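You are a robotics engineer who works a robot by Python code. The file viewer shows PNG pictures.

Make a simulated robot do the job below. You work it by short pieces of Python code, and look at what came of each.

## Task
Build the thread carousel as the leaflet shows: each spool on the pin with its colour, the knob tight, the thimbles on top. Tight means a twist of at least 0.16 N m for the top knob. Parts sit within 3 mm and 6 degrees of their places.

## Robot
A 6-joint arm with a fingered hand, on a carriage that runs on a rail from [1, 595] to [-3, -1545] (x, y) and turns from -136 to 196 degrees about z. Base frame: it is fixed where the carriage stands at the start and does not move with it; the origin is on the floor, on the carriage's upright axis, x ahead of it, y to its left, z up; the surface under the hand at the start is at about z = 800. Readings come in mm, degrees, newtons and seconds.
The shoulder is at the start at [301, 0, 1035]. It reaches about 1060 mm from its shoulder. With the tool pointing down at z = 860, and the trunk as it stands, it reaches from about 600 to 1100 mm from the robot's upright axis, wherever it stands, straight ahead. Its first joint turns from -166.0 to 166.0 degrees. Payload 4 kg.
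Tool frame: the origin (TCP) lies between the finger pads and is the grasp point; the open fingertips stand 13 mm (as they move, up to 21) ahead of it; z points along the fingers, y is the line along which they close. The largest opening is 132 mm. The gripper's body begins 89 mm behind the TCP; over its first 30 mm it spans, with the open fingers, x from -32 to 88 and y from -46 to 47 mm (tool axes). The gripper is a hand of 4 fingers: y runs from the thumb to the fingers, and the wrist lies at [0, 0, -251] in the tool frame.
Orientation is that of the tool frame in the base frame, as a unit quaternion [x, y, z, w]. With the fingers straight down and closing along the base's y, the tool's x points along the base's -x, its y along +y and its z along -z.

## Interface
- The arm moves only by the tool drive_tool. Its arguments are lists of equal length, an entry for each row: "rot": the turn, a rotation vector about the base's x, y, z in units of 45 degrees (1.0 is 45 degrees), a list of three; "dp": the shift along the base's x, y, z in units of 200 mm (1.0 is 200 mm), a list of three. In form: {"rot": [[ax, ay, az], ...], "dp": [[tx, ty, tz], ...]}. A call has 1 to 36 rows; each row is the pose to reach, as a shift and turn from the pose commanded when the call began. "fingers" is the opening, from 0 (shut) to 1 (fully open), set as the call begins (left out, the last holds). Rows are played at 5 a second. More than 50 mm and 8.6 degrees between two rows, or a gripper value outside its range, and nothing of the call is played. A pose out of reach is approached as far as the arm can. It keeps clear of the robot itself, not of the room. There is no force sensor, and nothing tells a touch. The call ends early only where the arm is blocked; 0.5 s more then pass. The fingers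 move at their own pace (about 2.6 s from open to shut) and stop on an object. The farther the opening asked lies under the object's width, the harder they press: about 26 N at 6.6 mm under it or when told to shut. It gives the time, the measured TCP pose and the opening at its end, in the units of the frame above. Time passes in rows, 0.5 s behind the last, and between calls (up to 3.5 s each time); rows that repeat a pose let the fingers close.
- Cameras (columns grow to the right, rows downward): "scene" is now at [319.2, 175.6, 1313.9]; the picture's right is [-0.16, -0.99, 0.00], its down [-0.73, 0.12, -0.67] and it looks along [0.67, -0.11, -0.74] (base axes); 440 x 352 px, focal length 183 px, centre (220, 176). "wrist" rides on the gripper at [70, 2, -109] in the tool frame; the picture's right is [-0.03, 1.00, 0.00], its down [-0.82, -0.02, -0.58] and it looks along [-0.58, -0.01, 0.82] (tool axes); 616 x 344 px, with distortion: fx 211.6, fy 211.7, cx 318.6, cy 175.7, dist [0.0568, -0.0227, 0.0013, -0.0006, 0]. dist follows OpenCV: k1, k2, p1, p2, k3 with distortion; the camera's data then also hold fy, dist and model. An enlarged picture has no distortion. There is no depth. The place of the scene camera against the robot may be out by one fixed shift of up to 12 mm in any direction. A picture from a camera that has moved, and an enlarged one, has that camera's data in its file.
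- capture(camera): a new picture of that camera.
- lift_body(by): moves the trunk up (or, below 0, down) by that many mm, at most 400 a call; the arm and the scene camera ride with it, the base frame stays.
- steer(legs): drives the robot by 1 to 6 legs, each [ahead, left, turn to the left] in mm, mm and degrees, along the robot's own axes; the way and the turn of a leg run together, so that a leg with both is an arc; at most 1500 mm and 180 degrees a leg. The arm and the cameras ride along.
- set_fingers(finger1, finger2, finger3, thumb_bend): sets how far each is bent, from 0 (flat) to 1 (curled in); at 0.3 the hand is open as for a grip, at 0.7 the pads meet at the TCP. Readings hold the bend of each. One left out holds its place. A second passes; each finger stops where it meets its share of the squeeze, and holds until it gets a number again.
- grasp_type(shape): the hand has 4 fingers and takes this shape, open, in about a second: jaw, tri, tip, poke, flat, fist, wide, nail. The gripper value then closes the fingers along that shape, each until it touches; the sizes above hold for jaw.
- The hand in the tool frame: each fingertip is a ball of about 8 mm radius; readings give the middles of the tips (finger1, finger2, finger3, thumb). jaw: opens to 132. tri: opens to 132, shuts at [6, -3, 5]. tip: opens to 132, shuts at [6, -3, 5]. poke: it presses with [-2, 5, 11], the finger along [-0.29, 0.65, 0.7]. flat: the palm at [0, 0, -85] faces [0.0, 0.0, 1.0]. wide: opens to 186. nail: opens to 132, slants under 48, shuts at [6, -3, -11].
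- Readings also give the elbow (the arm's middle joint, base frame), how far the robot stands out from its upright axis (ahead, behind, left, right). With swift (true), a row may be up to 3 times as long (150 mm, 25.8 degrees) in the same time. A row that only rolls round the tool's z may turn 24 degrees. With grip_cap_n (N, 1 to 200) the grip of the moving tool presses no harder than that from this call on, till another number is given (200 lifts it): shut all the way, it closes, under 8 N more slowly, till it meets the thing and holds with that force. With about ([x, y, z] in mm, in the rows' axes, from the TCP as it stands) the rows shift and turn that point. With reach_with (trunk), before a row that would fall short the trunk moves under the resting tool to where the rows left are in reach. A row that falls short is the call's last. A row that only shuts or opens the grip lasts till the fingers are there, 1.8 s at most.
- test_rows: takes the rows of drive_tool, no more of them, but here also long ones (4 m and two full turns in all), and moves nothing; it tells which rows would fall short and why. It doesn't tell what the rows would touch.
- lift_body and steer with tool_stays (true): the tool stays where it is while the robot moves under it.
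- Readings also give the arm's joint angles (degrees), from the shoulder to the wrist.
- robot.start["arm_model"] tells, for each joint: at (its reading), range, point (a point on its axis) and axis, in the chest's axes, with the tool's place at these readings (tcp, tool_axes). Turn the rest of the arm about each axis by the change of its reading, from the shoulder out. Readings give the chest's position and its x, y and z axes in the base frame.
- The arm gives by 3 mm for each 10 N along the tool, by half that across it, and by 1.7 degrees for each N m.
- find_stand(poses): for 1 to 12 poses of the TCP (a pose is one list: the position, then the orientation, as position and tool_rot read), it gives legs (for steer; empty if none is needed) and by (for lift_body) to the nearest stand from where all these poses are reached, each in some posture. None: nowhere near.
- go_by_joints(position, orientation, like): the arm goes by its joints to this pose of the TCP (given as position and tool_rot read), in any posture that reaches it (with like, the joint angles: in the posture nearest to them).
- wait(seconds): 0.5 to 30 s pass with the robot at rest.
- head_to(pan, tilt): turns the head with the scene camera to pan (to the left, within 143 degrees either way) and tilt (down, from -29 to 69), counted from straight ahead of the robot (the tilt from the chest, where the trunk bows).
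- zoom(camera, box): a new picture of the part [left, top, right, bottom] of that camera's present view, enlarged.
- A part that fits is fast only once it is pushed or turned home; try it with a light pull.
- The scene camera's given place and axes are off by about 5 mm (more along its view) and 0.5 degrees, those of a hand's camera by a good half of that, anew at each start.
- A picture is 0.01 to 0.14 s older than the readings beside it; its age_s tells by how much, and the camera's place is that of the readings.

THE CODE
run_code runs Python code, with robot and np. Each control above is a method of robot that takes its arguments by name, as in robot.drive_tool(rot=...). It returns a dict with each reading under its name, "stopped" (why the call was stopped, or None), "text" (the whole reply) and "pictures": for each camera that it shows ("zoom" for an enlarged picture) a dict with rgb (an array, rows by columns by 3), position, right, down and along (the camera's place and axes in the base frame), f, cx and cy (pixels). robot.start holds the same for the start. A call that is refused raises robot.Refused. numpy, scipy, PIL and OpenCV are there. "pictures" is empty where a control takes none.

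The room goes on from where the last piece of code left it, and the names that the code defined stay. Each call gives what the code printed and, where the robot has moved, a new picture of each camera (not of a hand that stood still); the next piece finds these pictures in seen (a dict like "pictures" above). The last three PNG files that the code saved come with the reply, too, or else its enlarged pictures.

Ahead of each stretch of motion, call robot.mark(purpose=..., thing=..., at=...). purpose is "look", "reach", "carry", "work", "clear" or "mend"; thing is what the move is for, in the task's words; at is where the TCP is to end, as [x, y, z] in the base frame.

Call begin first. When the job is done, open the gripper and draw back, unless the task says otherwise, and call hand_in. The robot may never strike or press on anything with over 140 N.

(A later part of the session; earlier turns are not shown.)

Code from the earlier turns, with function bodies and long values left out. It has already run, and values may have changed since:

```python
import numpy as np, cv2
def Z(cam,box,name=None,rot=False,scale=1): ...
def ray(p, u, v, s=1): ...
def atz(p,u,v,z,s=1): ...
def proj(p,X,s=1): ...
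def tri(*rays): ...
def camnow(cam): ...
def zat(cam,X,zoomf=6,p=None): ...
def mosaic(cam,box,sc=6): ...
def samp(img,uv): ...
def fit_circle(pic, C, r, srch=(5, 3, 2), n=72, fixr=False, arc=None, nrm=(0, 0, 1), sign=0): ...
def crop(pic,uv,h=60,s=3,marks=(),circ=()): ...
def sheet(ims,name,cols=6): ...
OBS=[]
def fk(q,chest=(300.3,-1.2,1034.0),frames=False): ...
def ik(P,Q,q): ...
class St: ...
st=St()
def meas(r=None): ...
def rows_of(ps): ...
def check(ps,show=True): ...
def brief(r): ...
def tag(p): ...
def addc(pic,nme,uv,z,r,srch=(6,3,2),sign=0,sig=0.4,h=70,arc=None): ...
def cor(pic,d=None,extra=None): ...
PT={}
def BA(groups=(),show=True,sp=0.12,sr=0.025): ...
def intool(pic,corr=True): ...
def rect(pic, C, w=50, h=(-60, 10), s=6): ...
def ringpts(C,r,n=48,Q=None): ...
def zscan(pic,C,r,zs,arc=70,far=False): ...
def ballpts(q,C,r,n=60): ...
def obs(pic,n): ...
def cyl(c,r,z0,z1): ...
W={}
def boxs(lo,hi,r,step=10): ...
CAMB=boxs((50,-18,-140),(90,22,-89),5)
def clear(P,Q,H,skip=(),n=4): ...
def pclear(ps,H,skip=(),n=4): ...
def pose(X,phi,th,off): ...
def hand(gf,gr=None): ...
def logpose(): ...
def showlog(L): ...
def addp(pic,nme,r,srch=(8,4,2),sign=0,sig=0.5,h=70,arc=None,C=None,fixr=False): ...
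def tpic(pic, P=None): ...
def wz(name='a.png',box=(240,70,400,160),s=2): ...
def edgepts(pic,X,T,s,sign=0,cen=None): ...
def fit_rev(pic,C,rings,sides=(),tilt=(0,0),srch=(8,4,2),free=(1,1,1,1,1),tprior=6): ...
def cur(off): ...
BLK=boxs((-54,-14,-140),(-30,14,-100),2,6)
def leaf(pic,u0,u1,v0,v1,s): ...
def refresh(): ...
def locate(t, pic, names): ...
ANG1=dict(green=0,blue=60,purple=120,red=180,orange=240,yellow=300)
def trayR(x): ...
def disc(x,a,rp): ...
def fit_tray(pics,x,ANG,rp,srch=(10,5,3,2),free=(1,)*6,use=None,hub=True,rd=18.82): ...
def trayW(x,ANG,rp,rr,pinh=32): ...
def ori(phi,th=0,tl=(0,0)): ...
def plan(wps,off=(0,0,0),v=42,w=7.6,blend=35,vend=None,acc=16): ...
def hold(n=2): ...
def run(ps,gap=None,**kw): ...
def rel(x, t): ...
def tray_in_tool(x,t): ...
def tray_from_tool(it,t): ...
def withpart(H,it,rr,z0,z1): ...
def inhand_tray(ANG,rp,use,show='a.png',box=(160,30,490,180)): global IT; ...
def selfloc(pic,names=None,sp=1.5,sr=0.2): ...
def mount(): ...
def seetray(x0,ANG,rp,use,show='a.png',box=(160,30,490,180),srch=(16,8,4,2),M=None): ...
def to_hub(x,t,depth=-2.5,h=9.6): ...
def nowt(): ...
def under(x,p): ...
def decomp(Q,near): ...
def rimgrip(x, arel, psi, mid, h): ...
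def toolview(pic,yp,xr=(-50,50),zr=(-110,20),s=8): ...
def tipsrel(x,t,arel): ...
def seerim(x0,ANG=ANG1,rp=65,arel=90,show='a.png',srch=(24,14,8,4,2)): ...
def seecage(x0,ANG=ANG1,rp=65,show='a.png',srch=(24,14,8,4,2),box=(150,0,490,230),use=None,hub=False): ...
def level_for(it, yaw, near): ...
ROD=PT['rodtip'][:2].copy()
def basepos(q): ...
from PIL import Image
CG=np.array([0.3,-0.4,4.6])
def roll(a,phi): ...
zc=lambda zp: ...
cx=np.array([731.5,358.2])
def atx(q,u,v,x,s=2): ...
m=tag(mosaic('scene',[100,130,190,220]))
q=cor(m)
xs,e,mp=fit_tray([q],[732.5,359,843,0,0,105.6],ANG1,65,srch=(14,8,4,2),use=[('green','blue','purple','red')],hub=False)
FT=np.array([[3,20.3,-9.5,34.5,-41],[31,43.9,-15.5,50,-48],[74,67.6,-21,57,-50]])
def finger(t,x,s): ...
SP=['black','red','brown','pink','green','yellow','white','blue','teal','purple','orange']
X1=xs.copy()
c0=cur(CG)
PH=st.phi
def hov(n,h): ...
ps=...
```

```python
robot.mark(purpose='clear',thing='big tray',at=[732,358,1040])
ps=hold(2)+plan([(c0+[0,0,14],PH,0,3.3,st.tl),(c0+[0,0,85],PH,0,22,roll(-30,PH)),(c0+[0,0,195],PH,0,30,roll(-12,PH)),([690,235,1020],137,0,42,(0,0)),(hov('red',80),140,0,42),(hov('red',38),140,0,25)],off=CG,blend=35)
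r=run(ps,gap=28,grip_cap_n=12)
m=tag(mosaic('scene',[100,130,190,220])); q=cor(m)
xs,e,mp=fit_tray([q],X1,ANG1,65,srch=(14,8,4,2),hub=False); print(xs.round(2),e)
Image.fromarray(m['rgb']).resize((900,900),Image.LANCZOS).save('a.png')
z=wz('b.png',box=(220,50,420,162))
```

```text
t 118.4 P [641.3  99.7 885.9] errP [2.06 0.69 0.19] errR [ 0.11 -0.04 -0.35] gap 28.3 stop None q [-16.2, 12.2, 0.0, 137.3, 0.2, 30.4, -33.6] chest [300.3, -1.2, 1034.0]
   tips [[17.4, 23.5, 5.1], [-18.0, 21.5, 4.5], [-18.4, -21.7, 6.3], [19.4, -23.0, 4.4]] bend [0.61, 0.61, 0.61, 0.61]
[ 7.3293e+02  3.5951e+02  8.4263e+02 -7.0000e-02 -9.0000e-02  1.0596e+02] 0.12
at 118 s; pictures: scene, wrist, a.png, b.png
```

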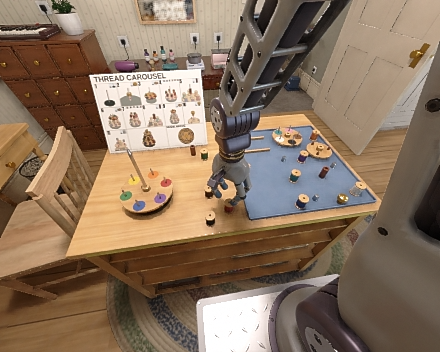

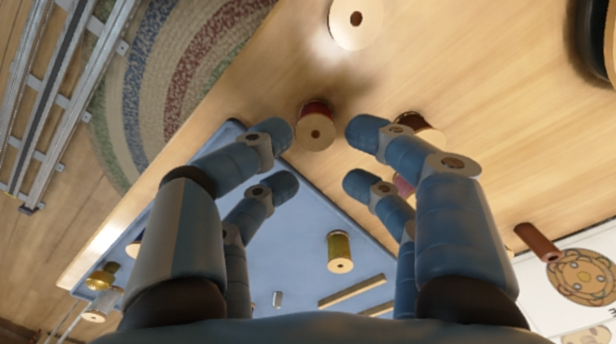

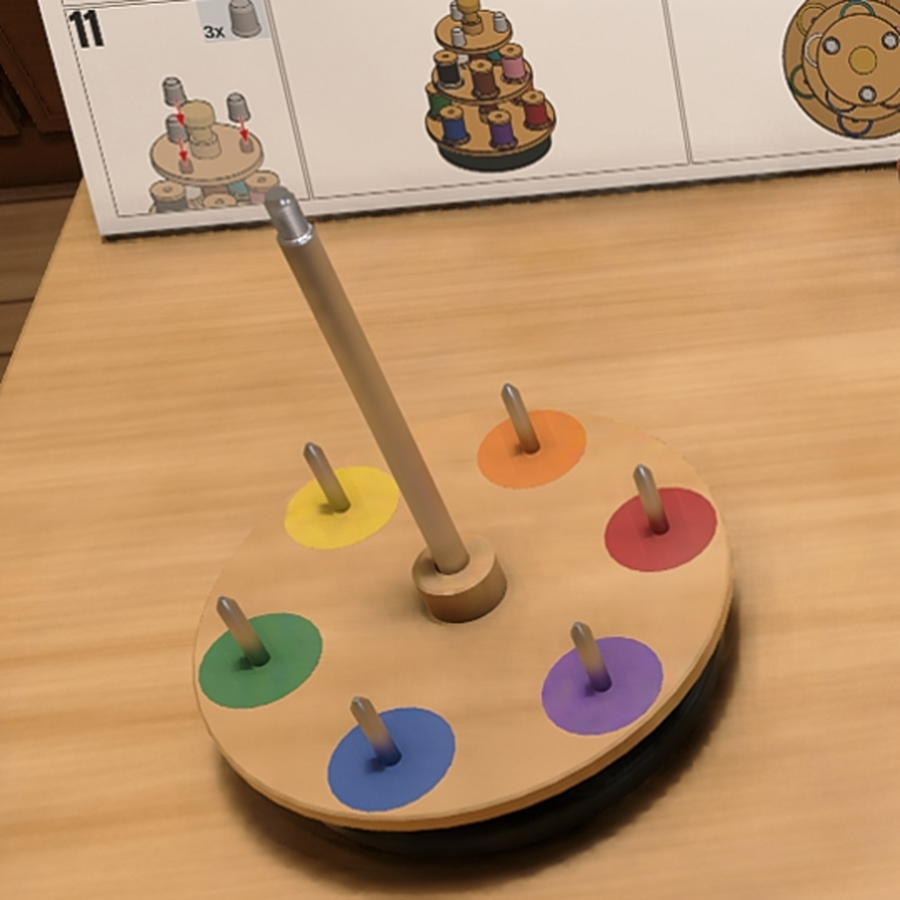

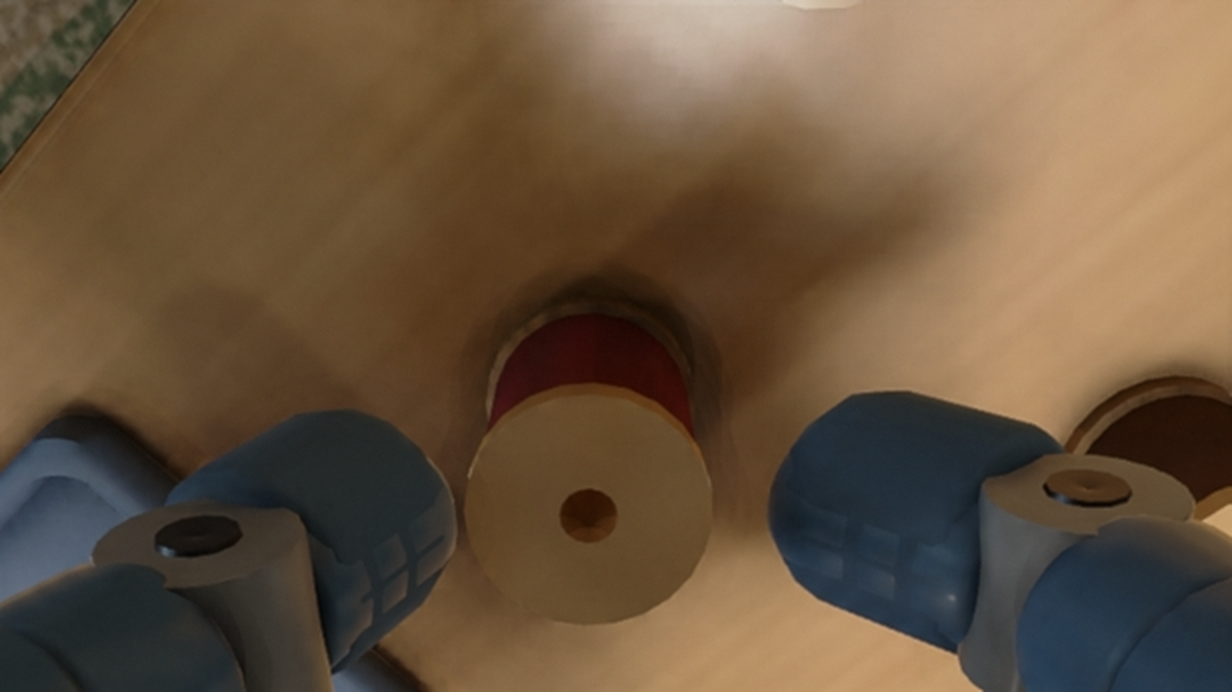

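```python
X1=xs.copy()
def sheet1(pic,uv,pts,name='b.png',h=130,s=3): Image.fromarray(crop(pic,uv,h,s,[pts])).save(name)
def seetop(n,rh=3.5,ro=15.3,name='b.png',box=(250,70,390,170),ho=True,z=None):
    """top face of an upright part under the hand, in the commanded frame"""
    zp=wz(None,box); t=tpic(zp); qc=cor(zp); dz=t['position'][2]-qc['position'][2]
    C=PT[n]+(t['position']-qc['position'])
    if z is not None: C[2]=z
    C1,r1,e1,p1=fit_circle(t,C,rh,srch=(14,6,3,2),sign=1)
    C2,r2,e2,p2=fit_circle(t,C1,ro,srch=(4,3,2))
    print(n,'hole',C1.round(2),round(r1,2),round(e1,2),'rim',C2.round(2),round(r2,2),round(e2,2),'world',(C1-(t['position']-qc['position'])).round(2),'in tool',t['Qt'].inv().apply(C1-st.P).round(2),'tilt',(t['Qt']*st.Q.inv()).as_rotvec(degrees=True).round(2))
    if name: sheet1(zp,proj(t,C1)[0],np.vstack([p1,p2]),name)
    return C1,t
C,t=seetop('red')
g=tag(mosaic('scene',[180,135,253,193])); qg=cor(g)
Cg,rg,eg,pg=fit_circle(qg,PT['green'],15.3,srch=(10,5,3,2)); print(Cg,rg,eg); sheet1(g,proj(qg,Cg)[0],pg,'a.png',60,6)
```

```text
red hole [636.47  97.83 843.04] 3.58 0.07 rim [636.45  97.85 843.04] 15.39 0.22 world [639.3   97.91 843.11] in tool [ 1.37 -2.79 42.66] tilt [ 0.07 -0.11 -0.42]
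[899.48278595 152.13817571 843.1       ] 15.394817200463883 0.09393957059697773
at 118 s; pictures: b.png, a.png
```

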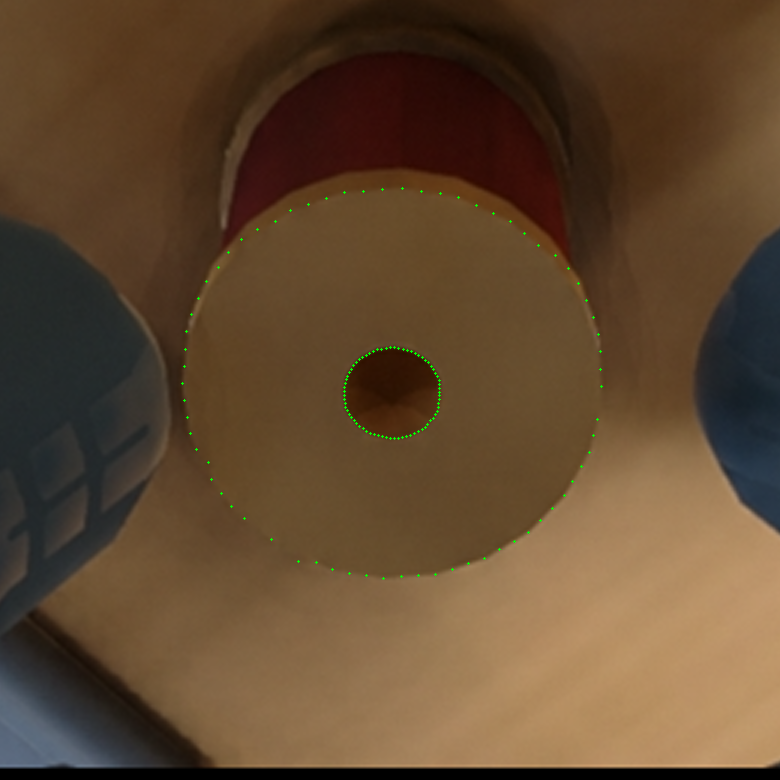

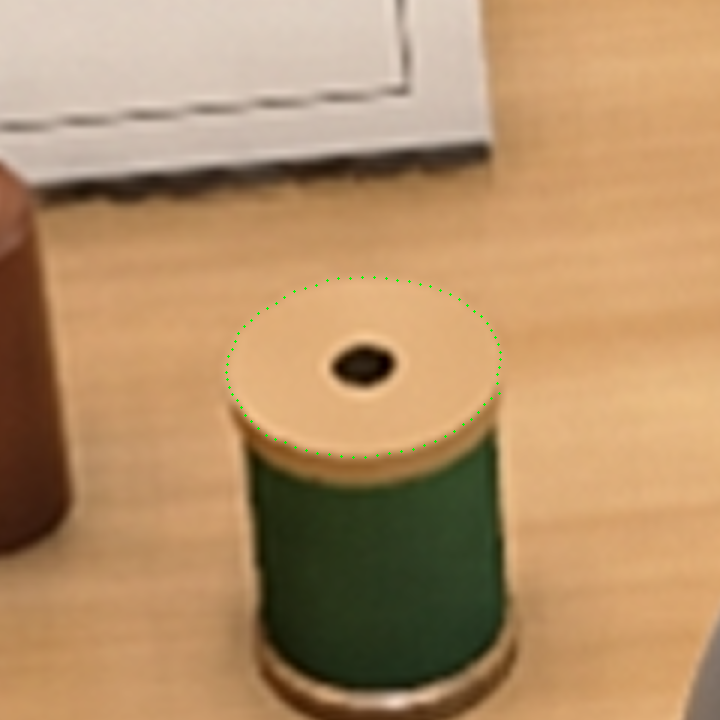

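```python
PT['green']=Cg.copy(); W['green']=[cyl(Cg,15.3,801.6,843.1)]
GS=np.array([0.3,-0.2,5.0])
robot.mark(purpose='reach',thing='red spool',at=(C+[0,0,-5]).round(1).tolist())
ps=plan([(C+[0,0,14],140,0,20),(C+[0,0,-10],140,0,12)],off=GS,blend=12,acc=10)
r=run(ps)
C2,t=seetop('red',box=(240,90,400,230),name='a.png')
```

```text
t 119.8 P [638.2  97.2 838.8] errP [ 1.37 -0.59  0.76] errR [ 0.11 -0.04 -0.35] gap 28.3 stop None q [-16.0, 18.6, 0.0, 139.4, 0.2, 21.8, -33.8] chest [300.3, -1.2, 1034.0]
   tips [[17.4, 23.5, 5.1], [-18.0, 21.5, 4.5], [-18.4, -21.7, 6.3], [19.4, -23.0, 4.4]] bend [0.61, 0.61, 0.61, 0.61]
red hole [636.72  98.76 842.62] 3.58 0.13 rim [636.71  98.77 842.62] 15.46 0.22 world [638.9   97.9  843.11] in tool [ 0.71  0.69 -4.58] tilt [ 0.15 -0.13 -0.56]
at 120 s; pictures: scene, wrist, a.png
```

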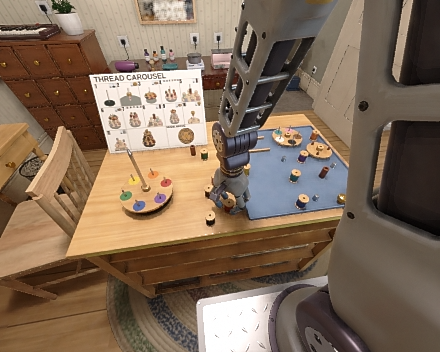

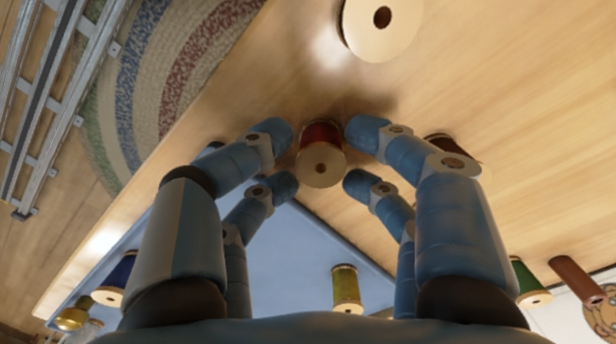

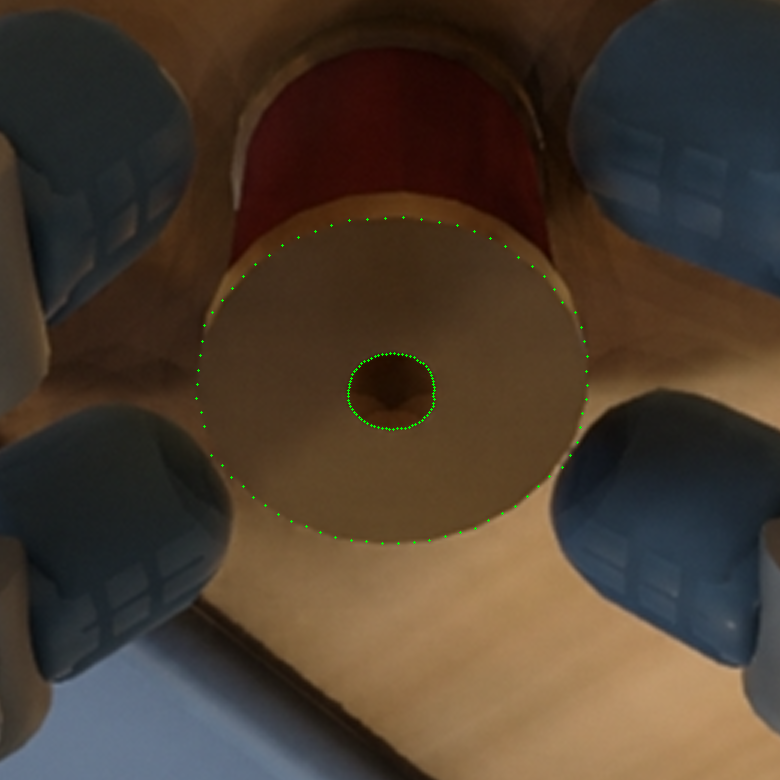

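```python
def onlylift(h,v=14,off=None): return plan([(cur(GS)+[0,0,h],st.phi,st.th,v,st.tl)],off=GS,acc=8)
robot.mark(purpose='carry',thing='red spool',at=(disc(X1,ANG1['red'],65)+[0,0,36.5]).round(1).tolist())
p1=plan([(np.r_[C2[:2],cur(GS)[2]],140,0)],off=GS)
r=run(p1[-1:]*6,gap=0,grip_cap_n=12)
r=run(onlylift(55))
z=wz('a.png',box=(240,90,400,230),s=1)
m=Z('scene',[205,165,278,223],'b.png',scale=2)
```

```text
t 121.7 P [637.5  98.6 838.5] errP [ 0.42 -0.12  0.46] errR [ 0.11 -0.04 -0.35] gap 0.1 stop None q [-16.2, 18.6, 0.0, 139.4, 0.2, 21.9, -33.7] chest [300.4, -1.2, 1034.0]
   tips [[18.2, 5.7, 4.8], [-18.0, 0.8, 3.8], [-18.7, -5.9, 4.8], [19.7, -2.8, 3.8]] bend [0.71, 0.73, 0.71, 0.71]
t 123.2 P [636.8  98.9 893.3] errP [-0.28  0.18  0.26] errR [ 0.11 -0.04 -0.35] gap 0.1 stop None q [-16.2, 10.9, 0.0, 137.5, 0.2, 31.5, -33.5] chest [300.3, -1.2, 1034.0]
   tips [[18.2, 5.7, 4.8], [-18.0, 0.8, 3.8], [-18.7, -5.9, 4.8], [19.7, -2.8, 3.8]] bend [0.71, 0.73, 0.71, 0.71]
at 123 s; pictures: scene, wrist, a.png, b.png
```

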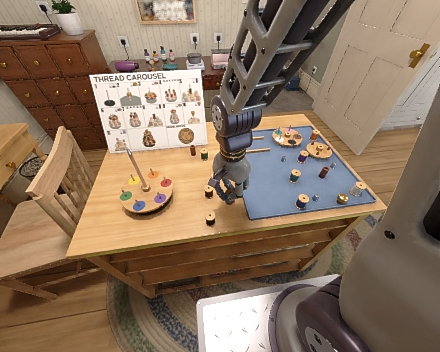

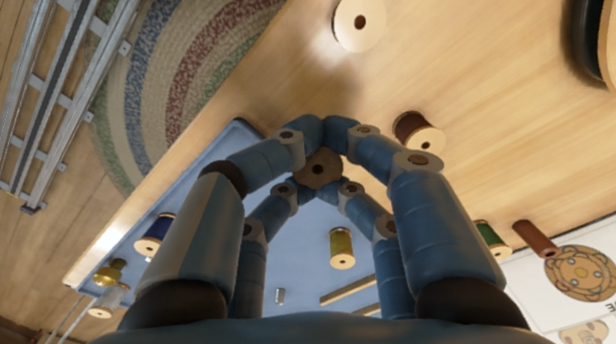

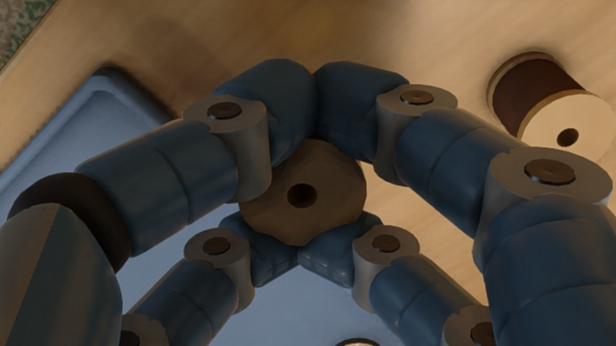

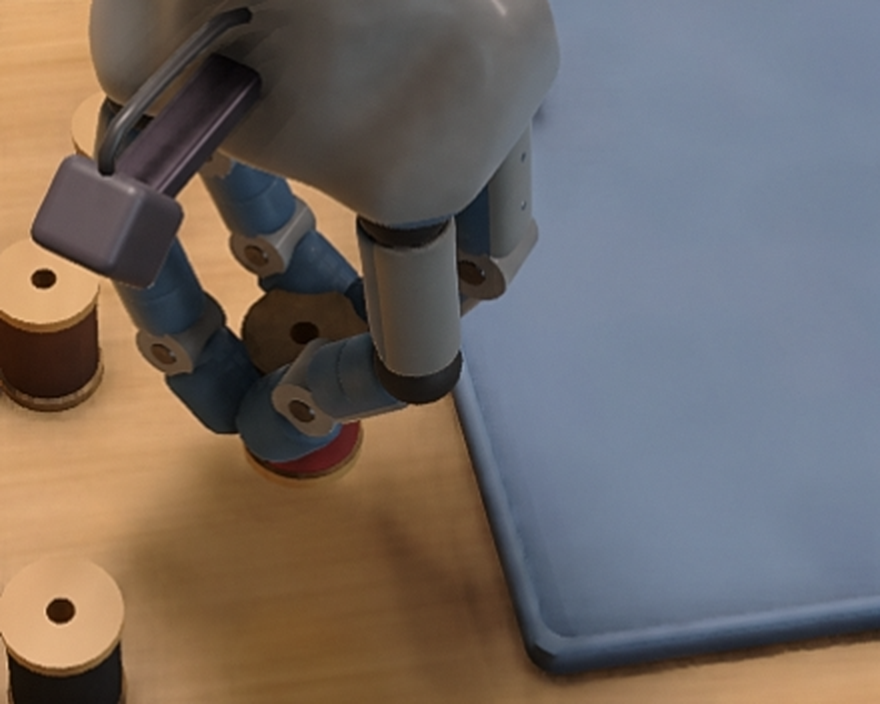

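```python
def szoom(X,cam='scene'):
    p=camnow(cam); uv=proj(cor(dict(p,cam=cam)),X)[0]; w,h=(73,58) if cam=='scene' else (102,57)
    l=int(np.clip(uv[0]-w/2,0,p['rgb'].shape[1]-w)); t_=int(np.clip(uv[1]-h/2,0,p['rgb'].shape[0]-h))
    z=robot.zoom(camera=cam,box=[l,t_,l+w,t_+h])['pictures']['zoom']; z['cam']=cam; return tag(z)
def topintool(z0=-4.6,rh=3.57,ro=15.4,name=None):
    zp=wz(None,(268,130,370,200)); t=tpic(zp); C=st.P+t['Qt'].apply([0.3,0,z0])
    C1,r1,e1,p1=fit_circle(t,C,rh,srch=(16,8,3,2),sign=1)
    C2,r2,e2,p2=fit_circle(t,C1,ro,srch=(4,3,2))
    T=t['Qt'].inv().apply(C1-st.P)
    print('top in tool',T.round(2),'rh',round(r1,2),round(e1,2),'rim',t['Qt'].inv().apply(C2-st.P).round(2),round(r2,2),round(e2,2))
    return T,t,crop(zp,proj(t,C1)[0],200,1.5,[p1,p2])
T,t,i1=topintool()
Pm,Qm=meas(); top=Pm+t['Qt'].apply(T)
s=szoom(top-[0,0,20]); q=cor(s)
Ct,rt,et,pt=fit_circle(q,top,3.57,srch=(6,3,2),sign=1); print('top',top.round(2),Ct.round(2),rt,et)
Cb,tb,eb,pb,mb=fit_rev(q,Ct,[(15.35,-41.5,-70,70,0),(15.35,-38.5,-70,70,0)],free=(1,1,0,0,0),srch=(5,3,2)); print(Cb,eb)
sheet([i1,crop(s,proj(q,top-[0,0,20])[0],75,4,[pt,pb])],'a.png'); Image.fromarray(crop(s,proj(q,top-[0,0,20])[0],75,7)).save('b.png')
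```

```text
top in tool [ 0.03 -1.11 -4.6 ] rh 3.61 0.25 rim [ 0.36 -1.3  -4.6 ] 15.61 0.79
top [636.05  98.06 897.9 ] [636.25  98.53 897.9 ] 3.420391747597669 0.12525011020084215
[635.39563802  97.92341265 897.8999276 ] 0.74
at 123 s; pictures: a.png, b.png
```

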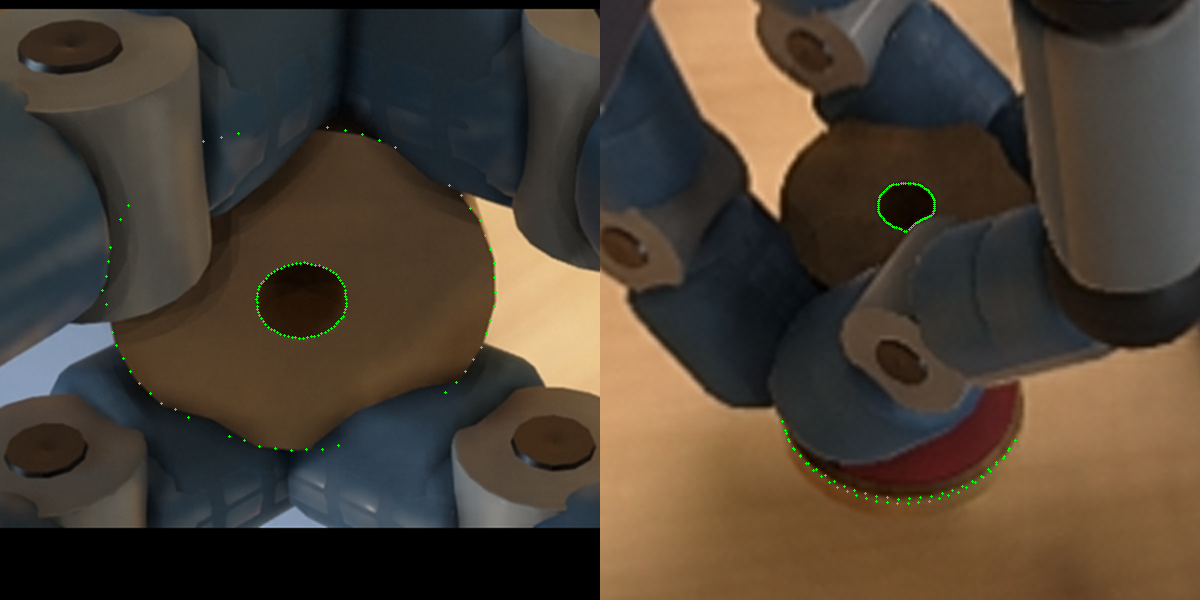

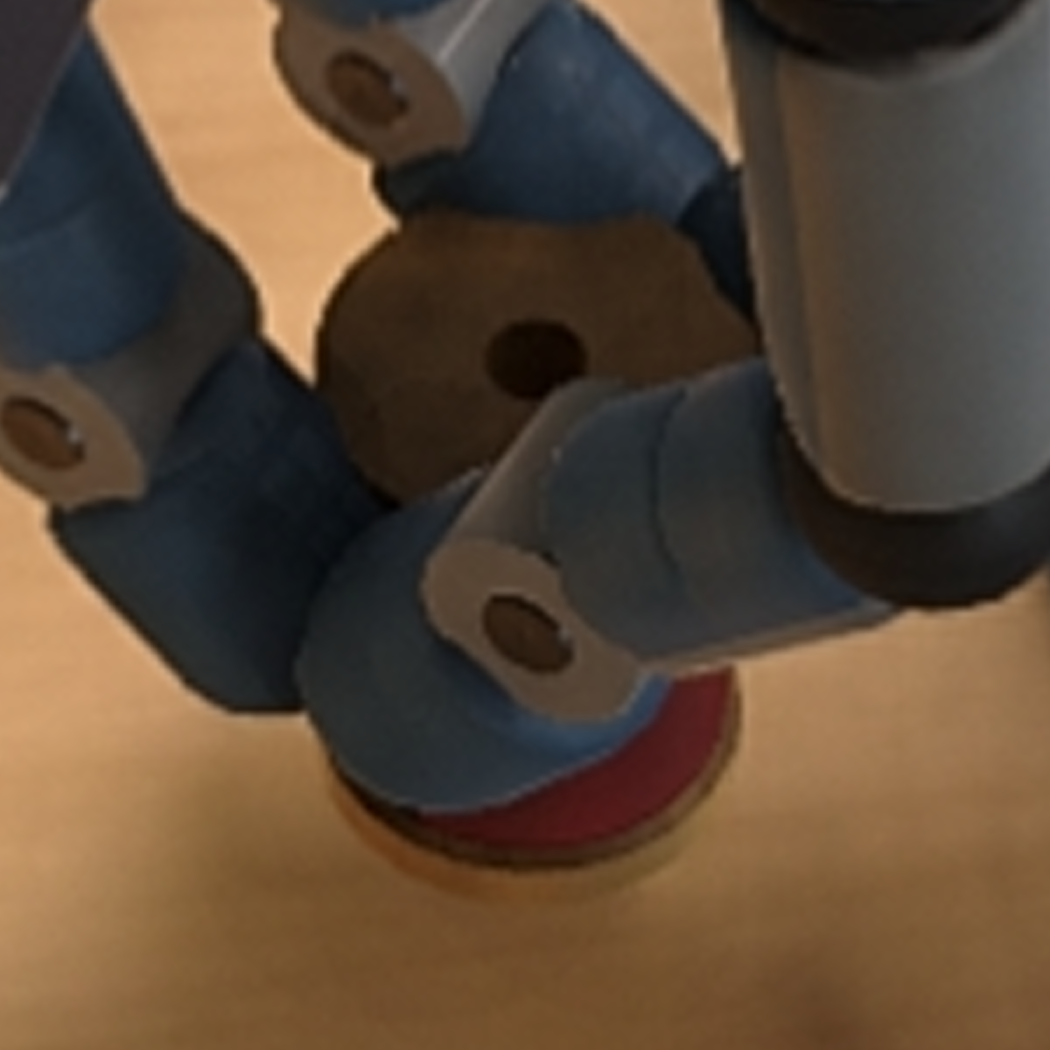

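```python
ims=[]
for n in ['green','blue','teal','purple','brown','black','white']:
    s_=szoom(PT[n]-[0,0,20]); q_=cor(s_)
    Ct_,rt_,et_,pt_=fit_circle(q_,PT[n],3.57,srch=(4,3,2),sign=1)
    zs=np.arange(-46,-32,0.1)
    print(n,Ct_.round(2),round(rt_,2),[(round(a-Ct_[2],1),b) for a,b in zscan(s_,Ct_,14.2,Ct_[2]+zs,arc=55)],[(round(a-Ct_[2],1),b) for a,b in zscan(s_,Ct_,15.35,Ct_[2]+zs,arc=55)])
    ims.append(rect(s_,Ct_,w=44,h=(-70,25),s=5))
ims.append(rect(s,Ct,w=44,h=(-70,25),s=5))
print('held',[(round(a-Ct[2],1),b) for a,b in zscan(s,Ct,14.2,Ct[2]+zs,arc=40)],[(round(a-Ct[2],1),b) for a,b in zscan(s,Ct,15.35,Ct[2]+zs,arc=40)])
sheet(ims,'a.png',cols=8)
```

```text
green [899.49 152.14 843.1 ] 3.36 [(np.float64(-45.7), 0.9), (np.float64(-43.1), 10.7), (np.float64(-41.8), 1.7), (np.float64(-39.3), 10.8), (np.float64(-36.8), 13.4)] [(np.float64(-44.6), 0.9), (np.float64(-41.9), 11.5), (np.float64(-38.1), 10.7), (np.float64(-37.1), 3.3), (np.float64(-35.6), 12.9)]
blue [ 613.83 -134.64  849.23] 3.46 [(np.float64(-43.5), 6.7), (np.float64(-39.9), 12.4), (np.float64(-36.8), 13.8), (np.float64(-35.3), 1.7), (np.float64(-33.1), 0.4)] [(np.float64(-45.9), 0.4), (np.float64(-45.0), 0.6), (np.float64(-42.0), 7.2), (np.float64(-38.3), 13.1), (np.float64(-35.2), 12.2)]
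teal [ 721.78 -158.84  849.26] 3.43 [(np.float64(-43.3), 7.9), (np.float64(-41.7), 1.2), (np.float64(-39.5), 13.7), (np.float64(-36.7), 16.0), (np.float64(-32.3), 0.4)] [(np.float64(-44.7), 0.4), (np.float64(-41.9), 8.0), (np.float64(-40.0), 1.2), (np.float64(-38.1), 14.5), (np.float64(-35.3), 14.2)]
purple [ 815.74 -235.15  849.28] 3.39 [(np.float64(-43.0), 8.4), (np.float64(-41.7), 1.5), (np.float64(-39.2), 12.9), (np.float64(-38.2), 3.4), (np.float64(-36.8), 15.7)] [(np.float64(-45.5), 0.4), (np.float64(-45.3), 0.4), (np.float64(-41.9), 9.1), (np.float64(-38.1), 14.1), (np.float64(-35.7), 14.5)]
brown [706.03 156.   843.1 ] 3.41 [(np.float64(-43.7), 7.3), (np.float64(-42.3), 1.5), (np.float64(-42.1), 1.5), (np.float64(-39.8), 3.8), (np.float64(-36.8), 7.3)] [(np.float64(-45.6), 1.1), (np.float64(-42.0), 7.8), (np.float64(-38.0), 4.0), (np.float64(-35.1), 6.6), (np.float64(-33.7), 2.5)]
black [602.43 163.71 843.09] 3.49 [(np.float64(-45.2), 1.8), (np.float64(-44.9), 1.8), (np.float64(-40.6), 1.0), (np.float64(-40.4), 1.0), (np.float64(-36.9), 4.2)] [(np.float64(-42.4), 1.9), (np.float64(-38.2), 0.9), (np.float64(-38.0), 0.9), (np.float64(-34.5), 3.5), (np.float64(-34.2), 3.6)]
white [ 633.62 -346.05  849.25] 3.47 [(np.float64(-43.1), 7.8), (np.float64(-39.3), 13.9), (np.float64(-38.4), 1.9), (np.float64(-37.0), 12.2), (np.float64(-36.1), 6.4)] [(np.float64(-42.0), 8.5), (np.float64(-38.2), 14.5), (np.float64(-35.9), 11.6), (np.float64(-35.2), 6.5), (np.float64(-35.0), 6.7)]
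held [(np.float64(-41.4), 4.2), (np.float64(-38.2), 1.4), (np.float64(-38.0), 1.5), (np.float64(-37.7), 1.4), (np.float64(-37.3), 1.6)] [(np.float64(-39.6), 3.7), (np.float64(-39.3), 4.1), (np.float64(-36.5), 1.6), (np.float64(-36.3), 1.6), (np.float64(-35.9), 1.5)]
at 123 s; pictures: a.png
```

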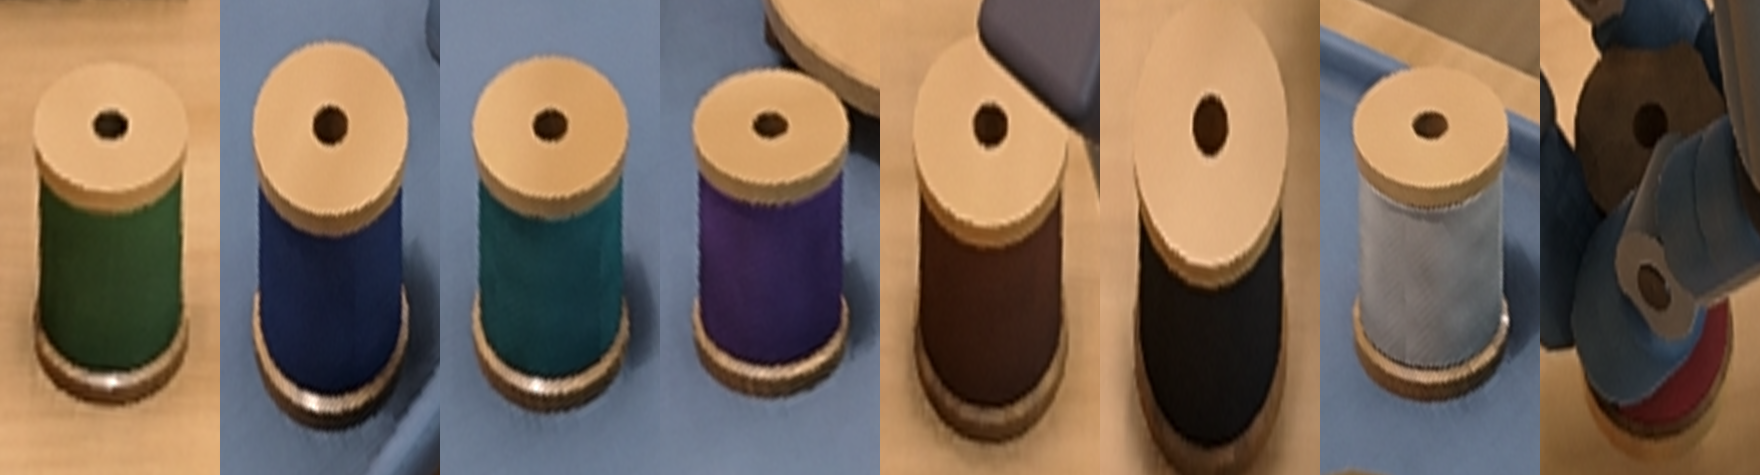

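```python
def spoolH(gap=0,top=-4.6,L=41.9,r_=15.3):
    H=hand(gap); H['part']=np.array([[ (r_-3)*np.cos(a),(r_-3)*np.sin(a),z,3] for a in np.linspace(0,6.283,16) for z in(top+3,top+L/2,top+L-3)]); return H
BOT=np.array([0.3,-1.5,37.3])
pin=disc(X1,ANG1['red'],65); print(pin)
ps=plan([(cur(BOT)+[10,18,32],143,0,30),(pin+[-8,-14,62],168,0,42),(pin+[0,0,38],170,0,15)],off=BOT,blend=30)
check(ps); print(pclear(ps,spoolH(),skip=('red',),n=6))
r=run(ps)
def botfit(s,top,L=0,rng=3.0,arc=65):
    q=cor(s); img=cv2.GaussianBlur(s['rgb'].astype(np.float32),(0,0),0.6); d=q['position']-top; az=np.arctan2(d[1],d[0])
    a=az+np.radians(np.linspace(-arc,arc,33)); E=np.stack([np.cos(a),np.sin(a),0*a],1)
    best=[]
    for dx in np.arange(-rng,rng+.01,0.15):
        for dy in np.arange(-rng,rng+.01,0.15):
            sc=0
            for r_,z in((14.2,-36.8),(15.35,-38.1),(15.35,-41.9)):
                c=top+[dx,dy,z]; g=np.linalg.norm(samp(img,proj(q,c+(r_+0.3)*E))-samp(img,proj(q,c+(r_-0.3)*E)),axis=1); sc+=np.sqrt(g).mean()
            best.append((sc,dx,dy))
    sc,dx,dy=max(best); c=top+[dx,dy,0]
    pts=np.vstack([proj(q,c+[0,0,z]+r_*E[::2]) for r_,z in((14.2,-36.8),(15.35,-41.9))])
    return c+[0,0,-41.9],sc,pts
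def hovercheck(n,Xt,ANG,rp,use,z0=-4.6,box=(150,0,490,200),usescene=None):
    T,t,i1=topintool(z0)
    d=t['position']-cor(t if False else dict(camnow('wrist'),cam='wrist'))['position']
    M,tt,xw=seecage(np.r_[Xt[:3]+d,Xt[3:]],ANG,rp,show='b.png',box=box,use=use,srch=(16,8,4,2))
    topc=st.P+t['Qt'].apply(T); pinc=disc(xw,ANG[n],rp); pinw=disc(Xt,ANG[n],rp)
    topw=topc-pinc+pinw
    s=szoom(topw-[0,0,30]); q=cor(s); B,sc,pts=botfit(s,topw)
    print('top-pin',(topc-pinc).round(2),'bottom-pin (scene)',(B-pinw).round(2),round(sc,1))
    sheet([i1,crop(s,proj(q,topw-[0,0,30])[0],75,4,[pts,proj(q,[pinw+[0,0,32],pinw,topw])])],'a.png')
    return topc-pinc,B-pinw,xw
tp,bp,xw=hovercheck('red',X1,ANG1,65,('blue','purple','green'))
```

```text
[750.80774702 297.01366583 842.74005743]
9 rows; end q [-34.  28. 104.   0.  48. -46.] margins [130.  90.  11. 164.  65. 126.] max step 6.0
[(5.3, 'body', 'rod', 8), (6.4, 'f1', 'rod', 8), (8.3, 'part', 'pin_red', 8), (32.3, 'th', 'pin_red', 8), (33.1, 'f1', 'pin_red', 8), (33.7, 'f3', 'pin_red', 8)]
t 125.5 P [753.3 297.4 917.9] errP [ 1.94 -1.04 -0.14] errR [ 0.23 -0.02 -0.1 ] gap 0.1 stop None q [-33.3, 28.0, 0.0, 103.7, 0.3, 48.2, -46.8] chest [300.4, -1.2, 1034.0]
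   tips [[18.2, 5.7, 4.8], [-18.0, 0.8, 3.8], [-18.7, -5.9, 4.8], [19.9, -3.2, 3.5]] bend [0.71, 0.73, 0.71, 0.71]
top in tool [-0.08 -1.09 -4.6 ] rh 3.6 0.26 rim [ 0.08 -1.17 -4.6 ] 15.44 1.13
tray [ 7.3091e+02  3.5947e+02  8.4379e+02 -5.8000e-01 -1.2300e+00  1.0604e+02] 0.62 bottom [731.09 359.39 835.79] hub mid in tool [30.77 56.48 66.42] plate z 74.42 shift [-2.45  0.77 -0.02]
top-pin [ 2.4   0.34 77.83] bottom-pin (scene) [ 3.75  0.19 35.93] 12.0
at 125 s; pictures: scene, wrist, b.png, a.png
```

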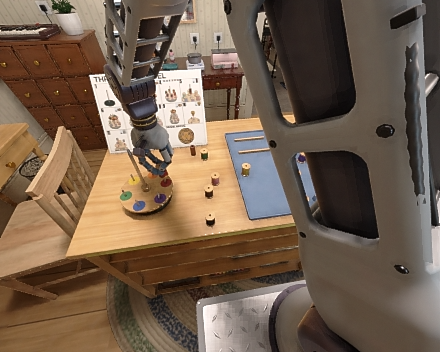

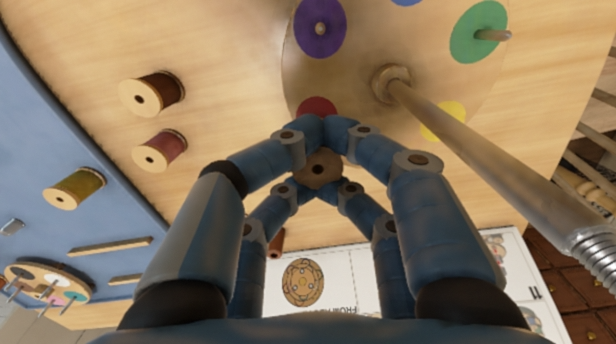

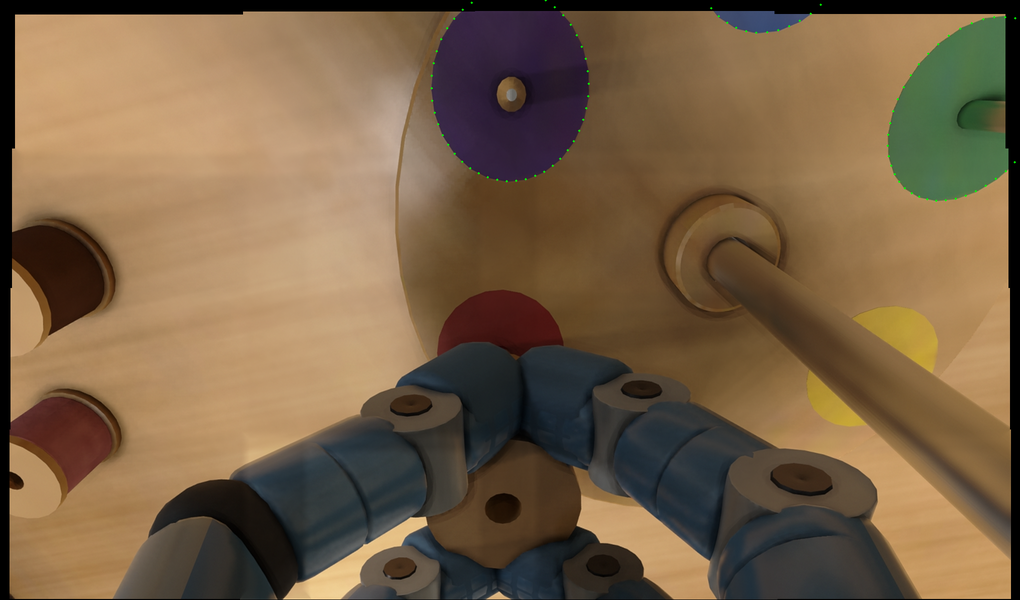

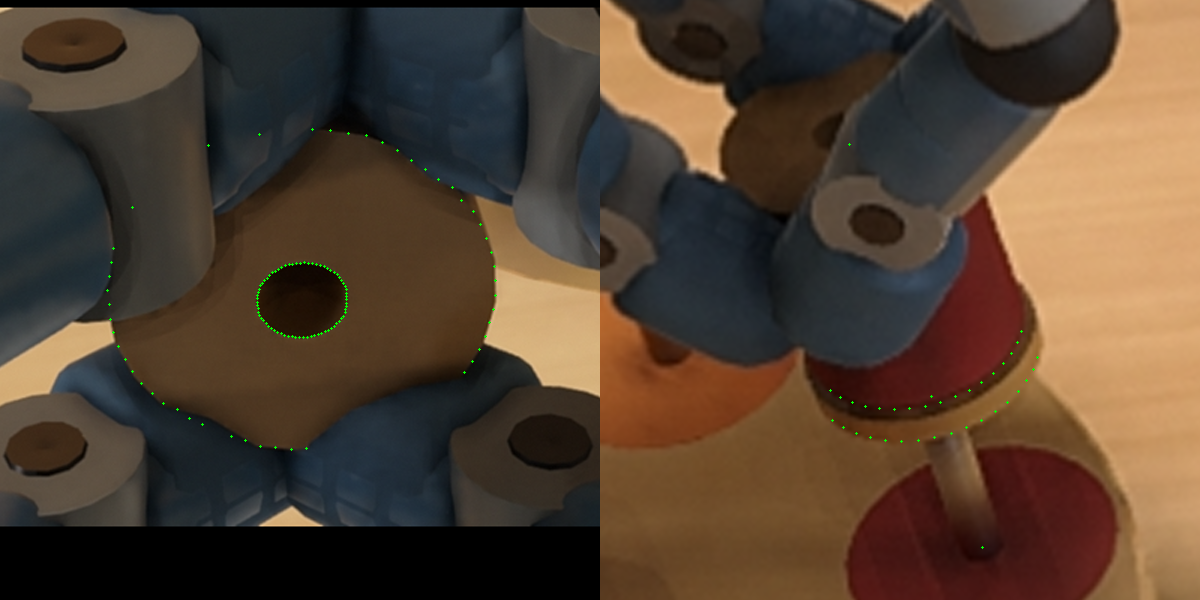

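```python
def trayw(Xt,ANG,rp,use,box=(110,0,530,234),show='b.png',srch=(8,4,2),free=(1,1,1,0,0,1)):
    zp=wz(None,box); t=tpic(zp); d=t['position']-cor(zp)['position']
    x,e,mp=fit_tray([t],np.r_[Xt[:3]+d,Xt[3:]],ANG,rp,srch=srch,free=free,use=[use],hub=False)
    print('tray(cmd)',x.round(2),e,'world',(x[:3]-d).round(2))
    if show:
        im=cv2.resize(zp['rgb'],None,fx=2,fy=2,interpolation=cv2.INTER_CUBIC)
        for q in mp[0]: cv2.circle(im,(int(round(2*q[0]+.5)),int(round(2*q[1]+.5))),1,(0,255,0),-1)
        Image.fromarray(im).save(show)
    return x,t
def hovercheck(n,Xt,ANG,rp,use,z0=-4.6,box=(110,0,530,234),show=True):
    T,t,i1=topintool(z0)
    xw,tt=trayw(Xt,ANG,rp,use,box)
    topc=st.P+t['Qt'].apply(T); pinc=disc(xw,ANG[n],rp); pinw=disc(Xt,ANG[n],rp)
    topw=topc-pinc+pinw
    s=szoom(topw-[0,0,30]); q=cor(s); B,sc,pts=botfit(s,topw)
    print('top-pin',(topc-pinc).round(2),'bottom-pin (scene)',(B-pinw).round(2),round(sc,1),'top by reading',(meas()[0]+t['Qt'].apply(T)-pinw).round(2))
    sheet([i1,crop(s,proj(q,topw-[0,0,30])[0],75,4,[pts,proj(q,[pinw+[0,0,32],pinw,topw])])],'a.png')
    return topc-pinc,B-pinw,xw
tp,bp,xw=hovercheck('red',X1,ANG1,65,('blue','purple','green','red','yellow'))
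```

```text
top in tool [-0.08 -1.09 -4.6 ] rh 3.6 0.27 rim [ 0.01 -1.13 -4.6 ] 15.37 1.17
tray(cmd) [ 7.3070e+02  3.5941e+02  8.4295e+02 -7.0000e-02 -9.0000e-02  1.0608e+02] 0.14 world [733.14 358.64 842.97]
top-pin [ 2.57  0.39 79.59] bottom-pin (scene) [ 2.12 -0.21 37.69] 12.1 top by reading [ 2.39 -0.71 79.76]
at 125 s; pictures: b.png, a.png
```

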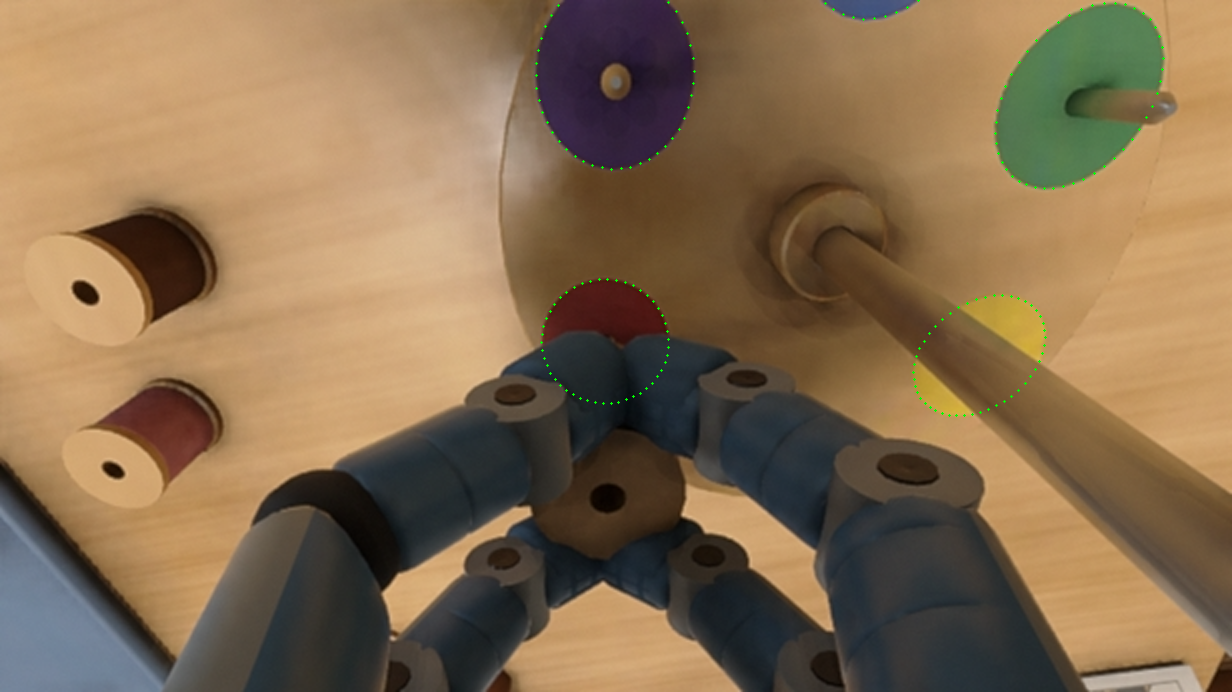

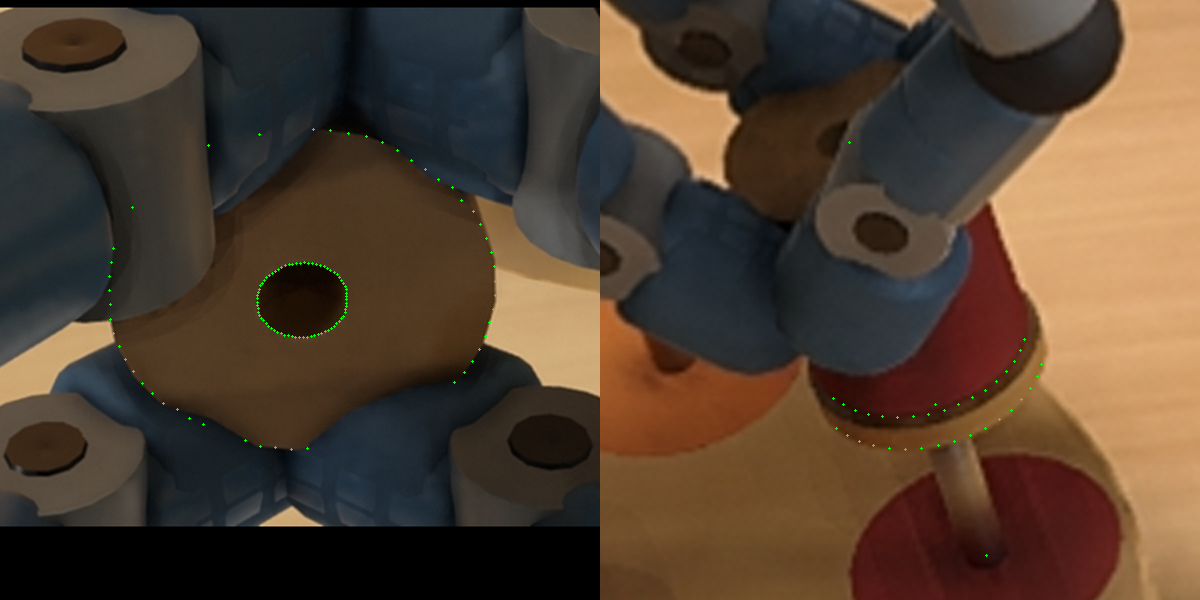

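```python
b0=cur(BOT); e=np.r_[bp[:2]*0.8+tp[:2]*0.2,0]
ps=plan([(b0-e-[0,0,3.5],170,0,4),(b0-e-[0,0,14],170,0,5)],off=BOT,blend=1,acc=5)
r=run(ps)
tp,bp,xw=hovercheck('red',X1,ANG1,65,('blue','purple','green','red','yellow'))
```

```text
t 126.7 P [750.3 298.  904.9] errP [ 1.15 -0.53  0.86] errR [ 0.23 -0.02 -0.1 ] gap 0.1 stop None q [-33.5, 28.8, 0.0, 104.8, 0.3, 46.3, -46.6] chest [300.4, -1.2, 1034.0]
   tips [[18.2, 5.7, 4.8], [-18.0, 0.8, 3.8], [-18.7, -5.9, 4.8], [19.9, -3.2, 3.5]] bend [0.71, 0.73, 0.71, 0.71]
top in tool [-0.08 -1.07 -4.6 ] rh 3.61 0.28 rim [ 0.05 -1.18 -4.6 ] 15.43 0.83
tray(cmd) [ 7.3111e+02  3.5912e+02  8.4277e+02 -7.0000e-02 -9.0000e-02  1.0430e+02] 0.18 world [732.19 357.98 843.1 ]
top-pin [ 1.89  1.32 65.76] bottom-pin (scene) [-0.81 -0.03 23.86] 13.2 top by reading [-0.61 -0.09 66.76]
at 127 s; pictures: scene, wrist, b.png, a.png
```

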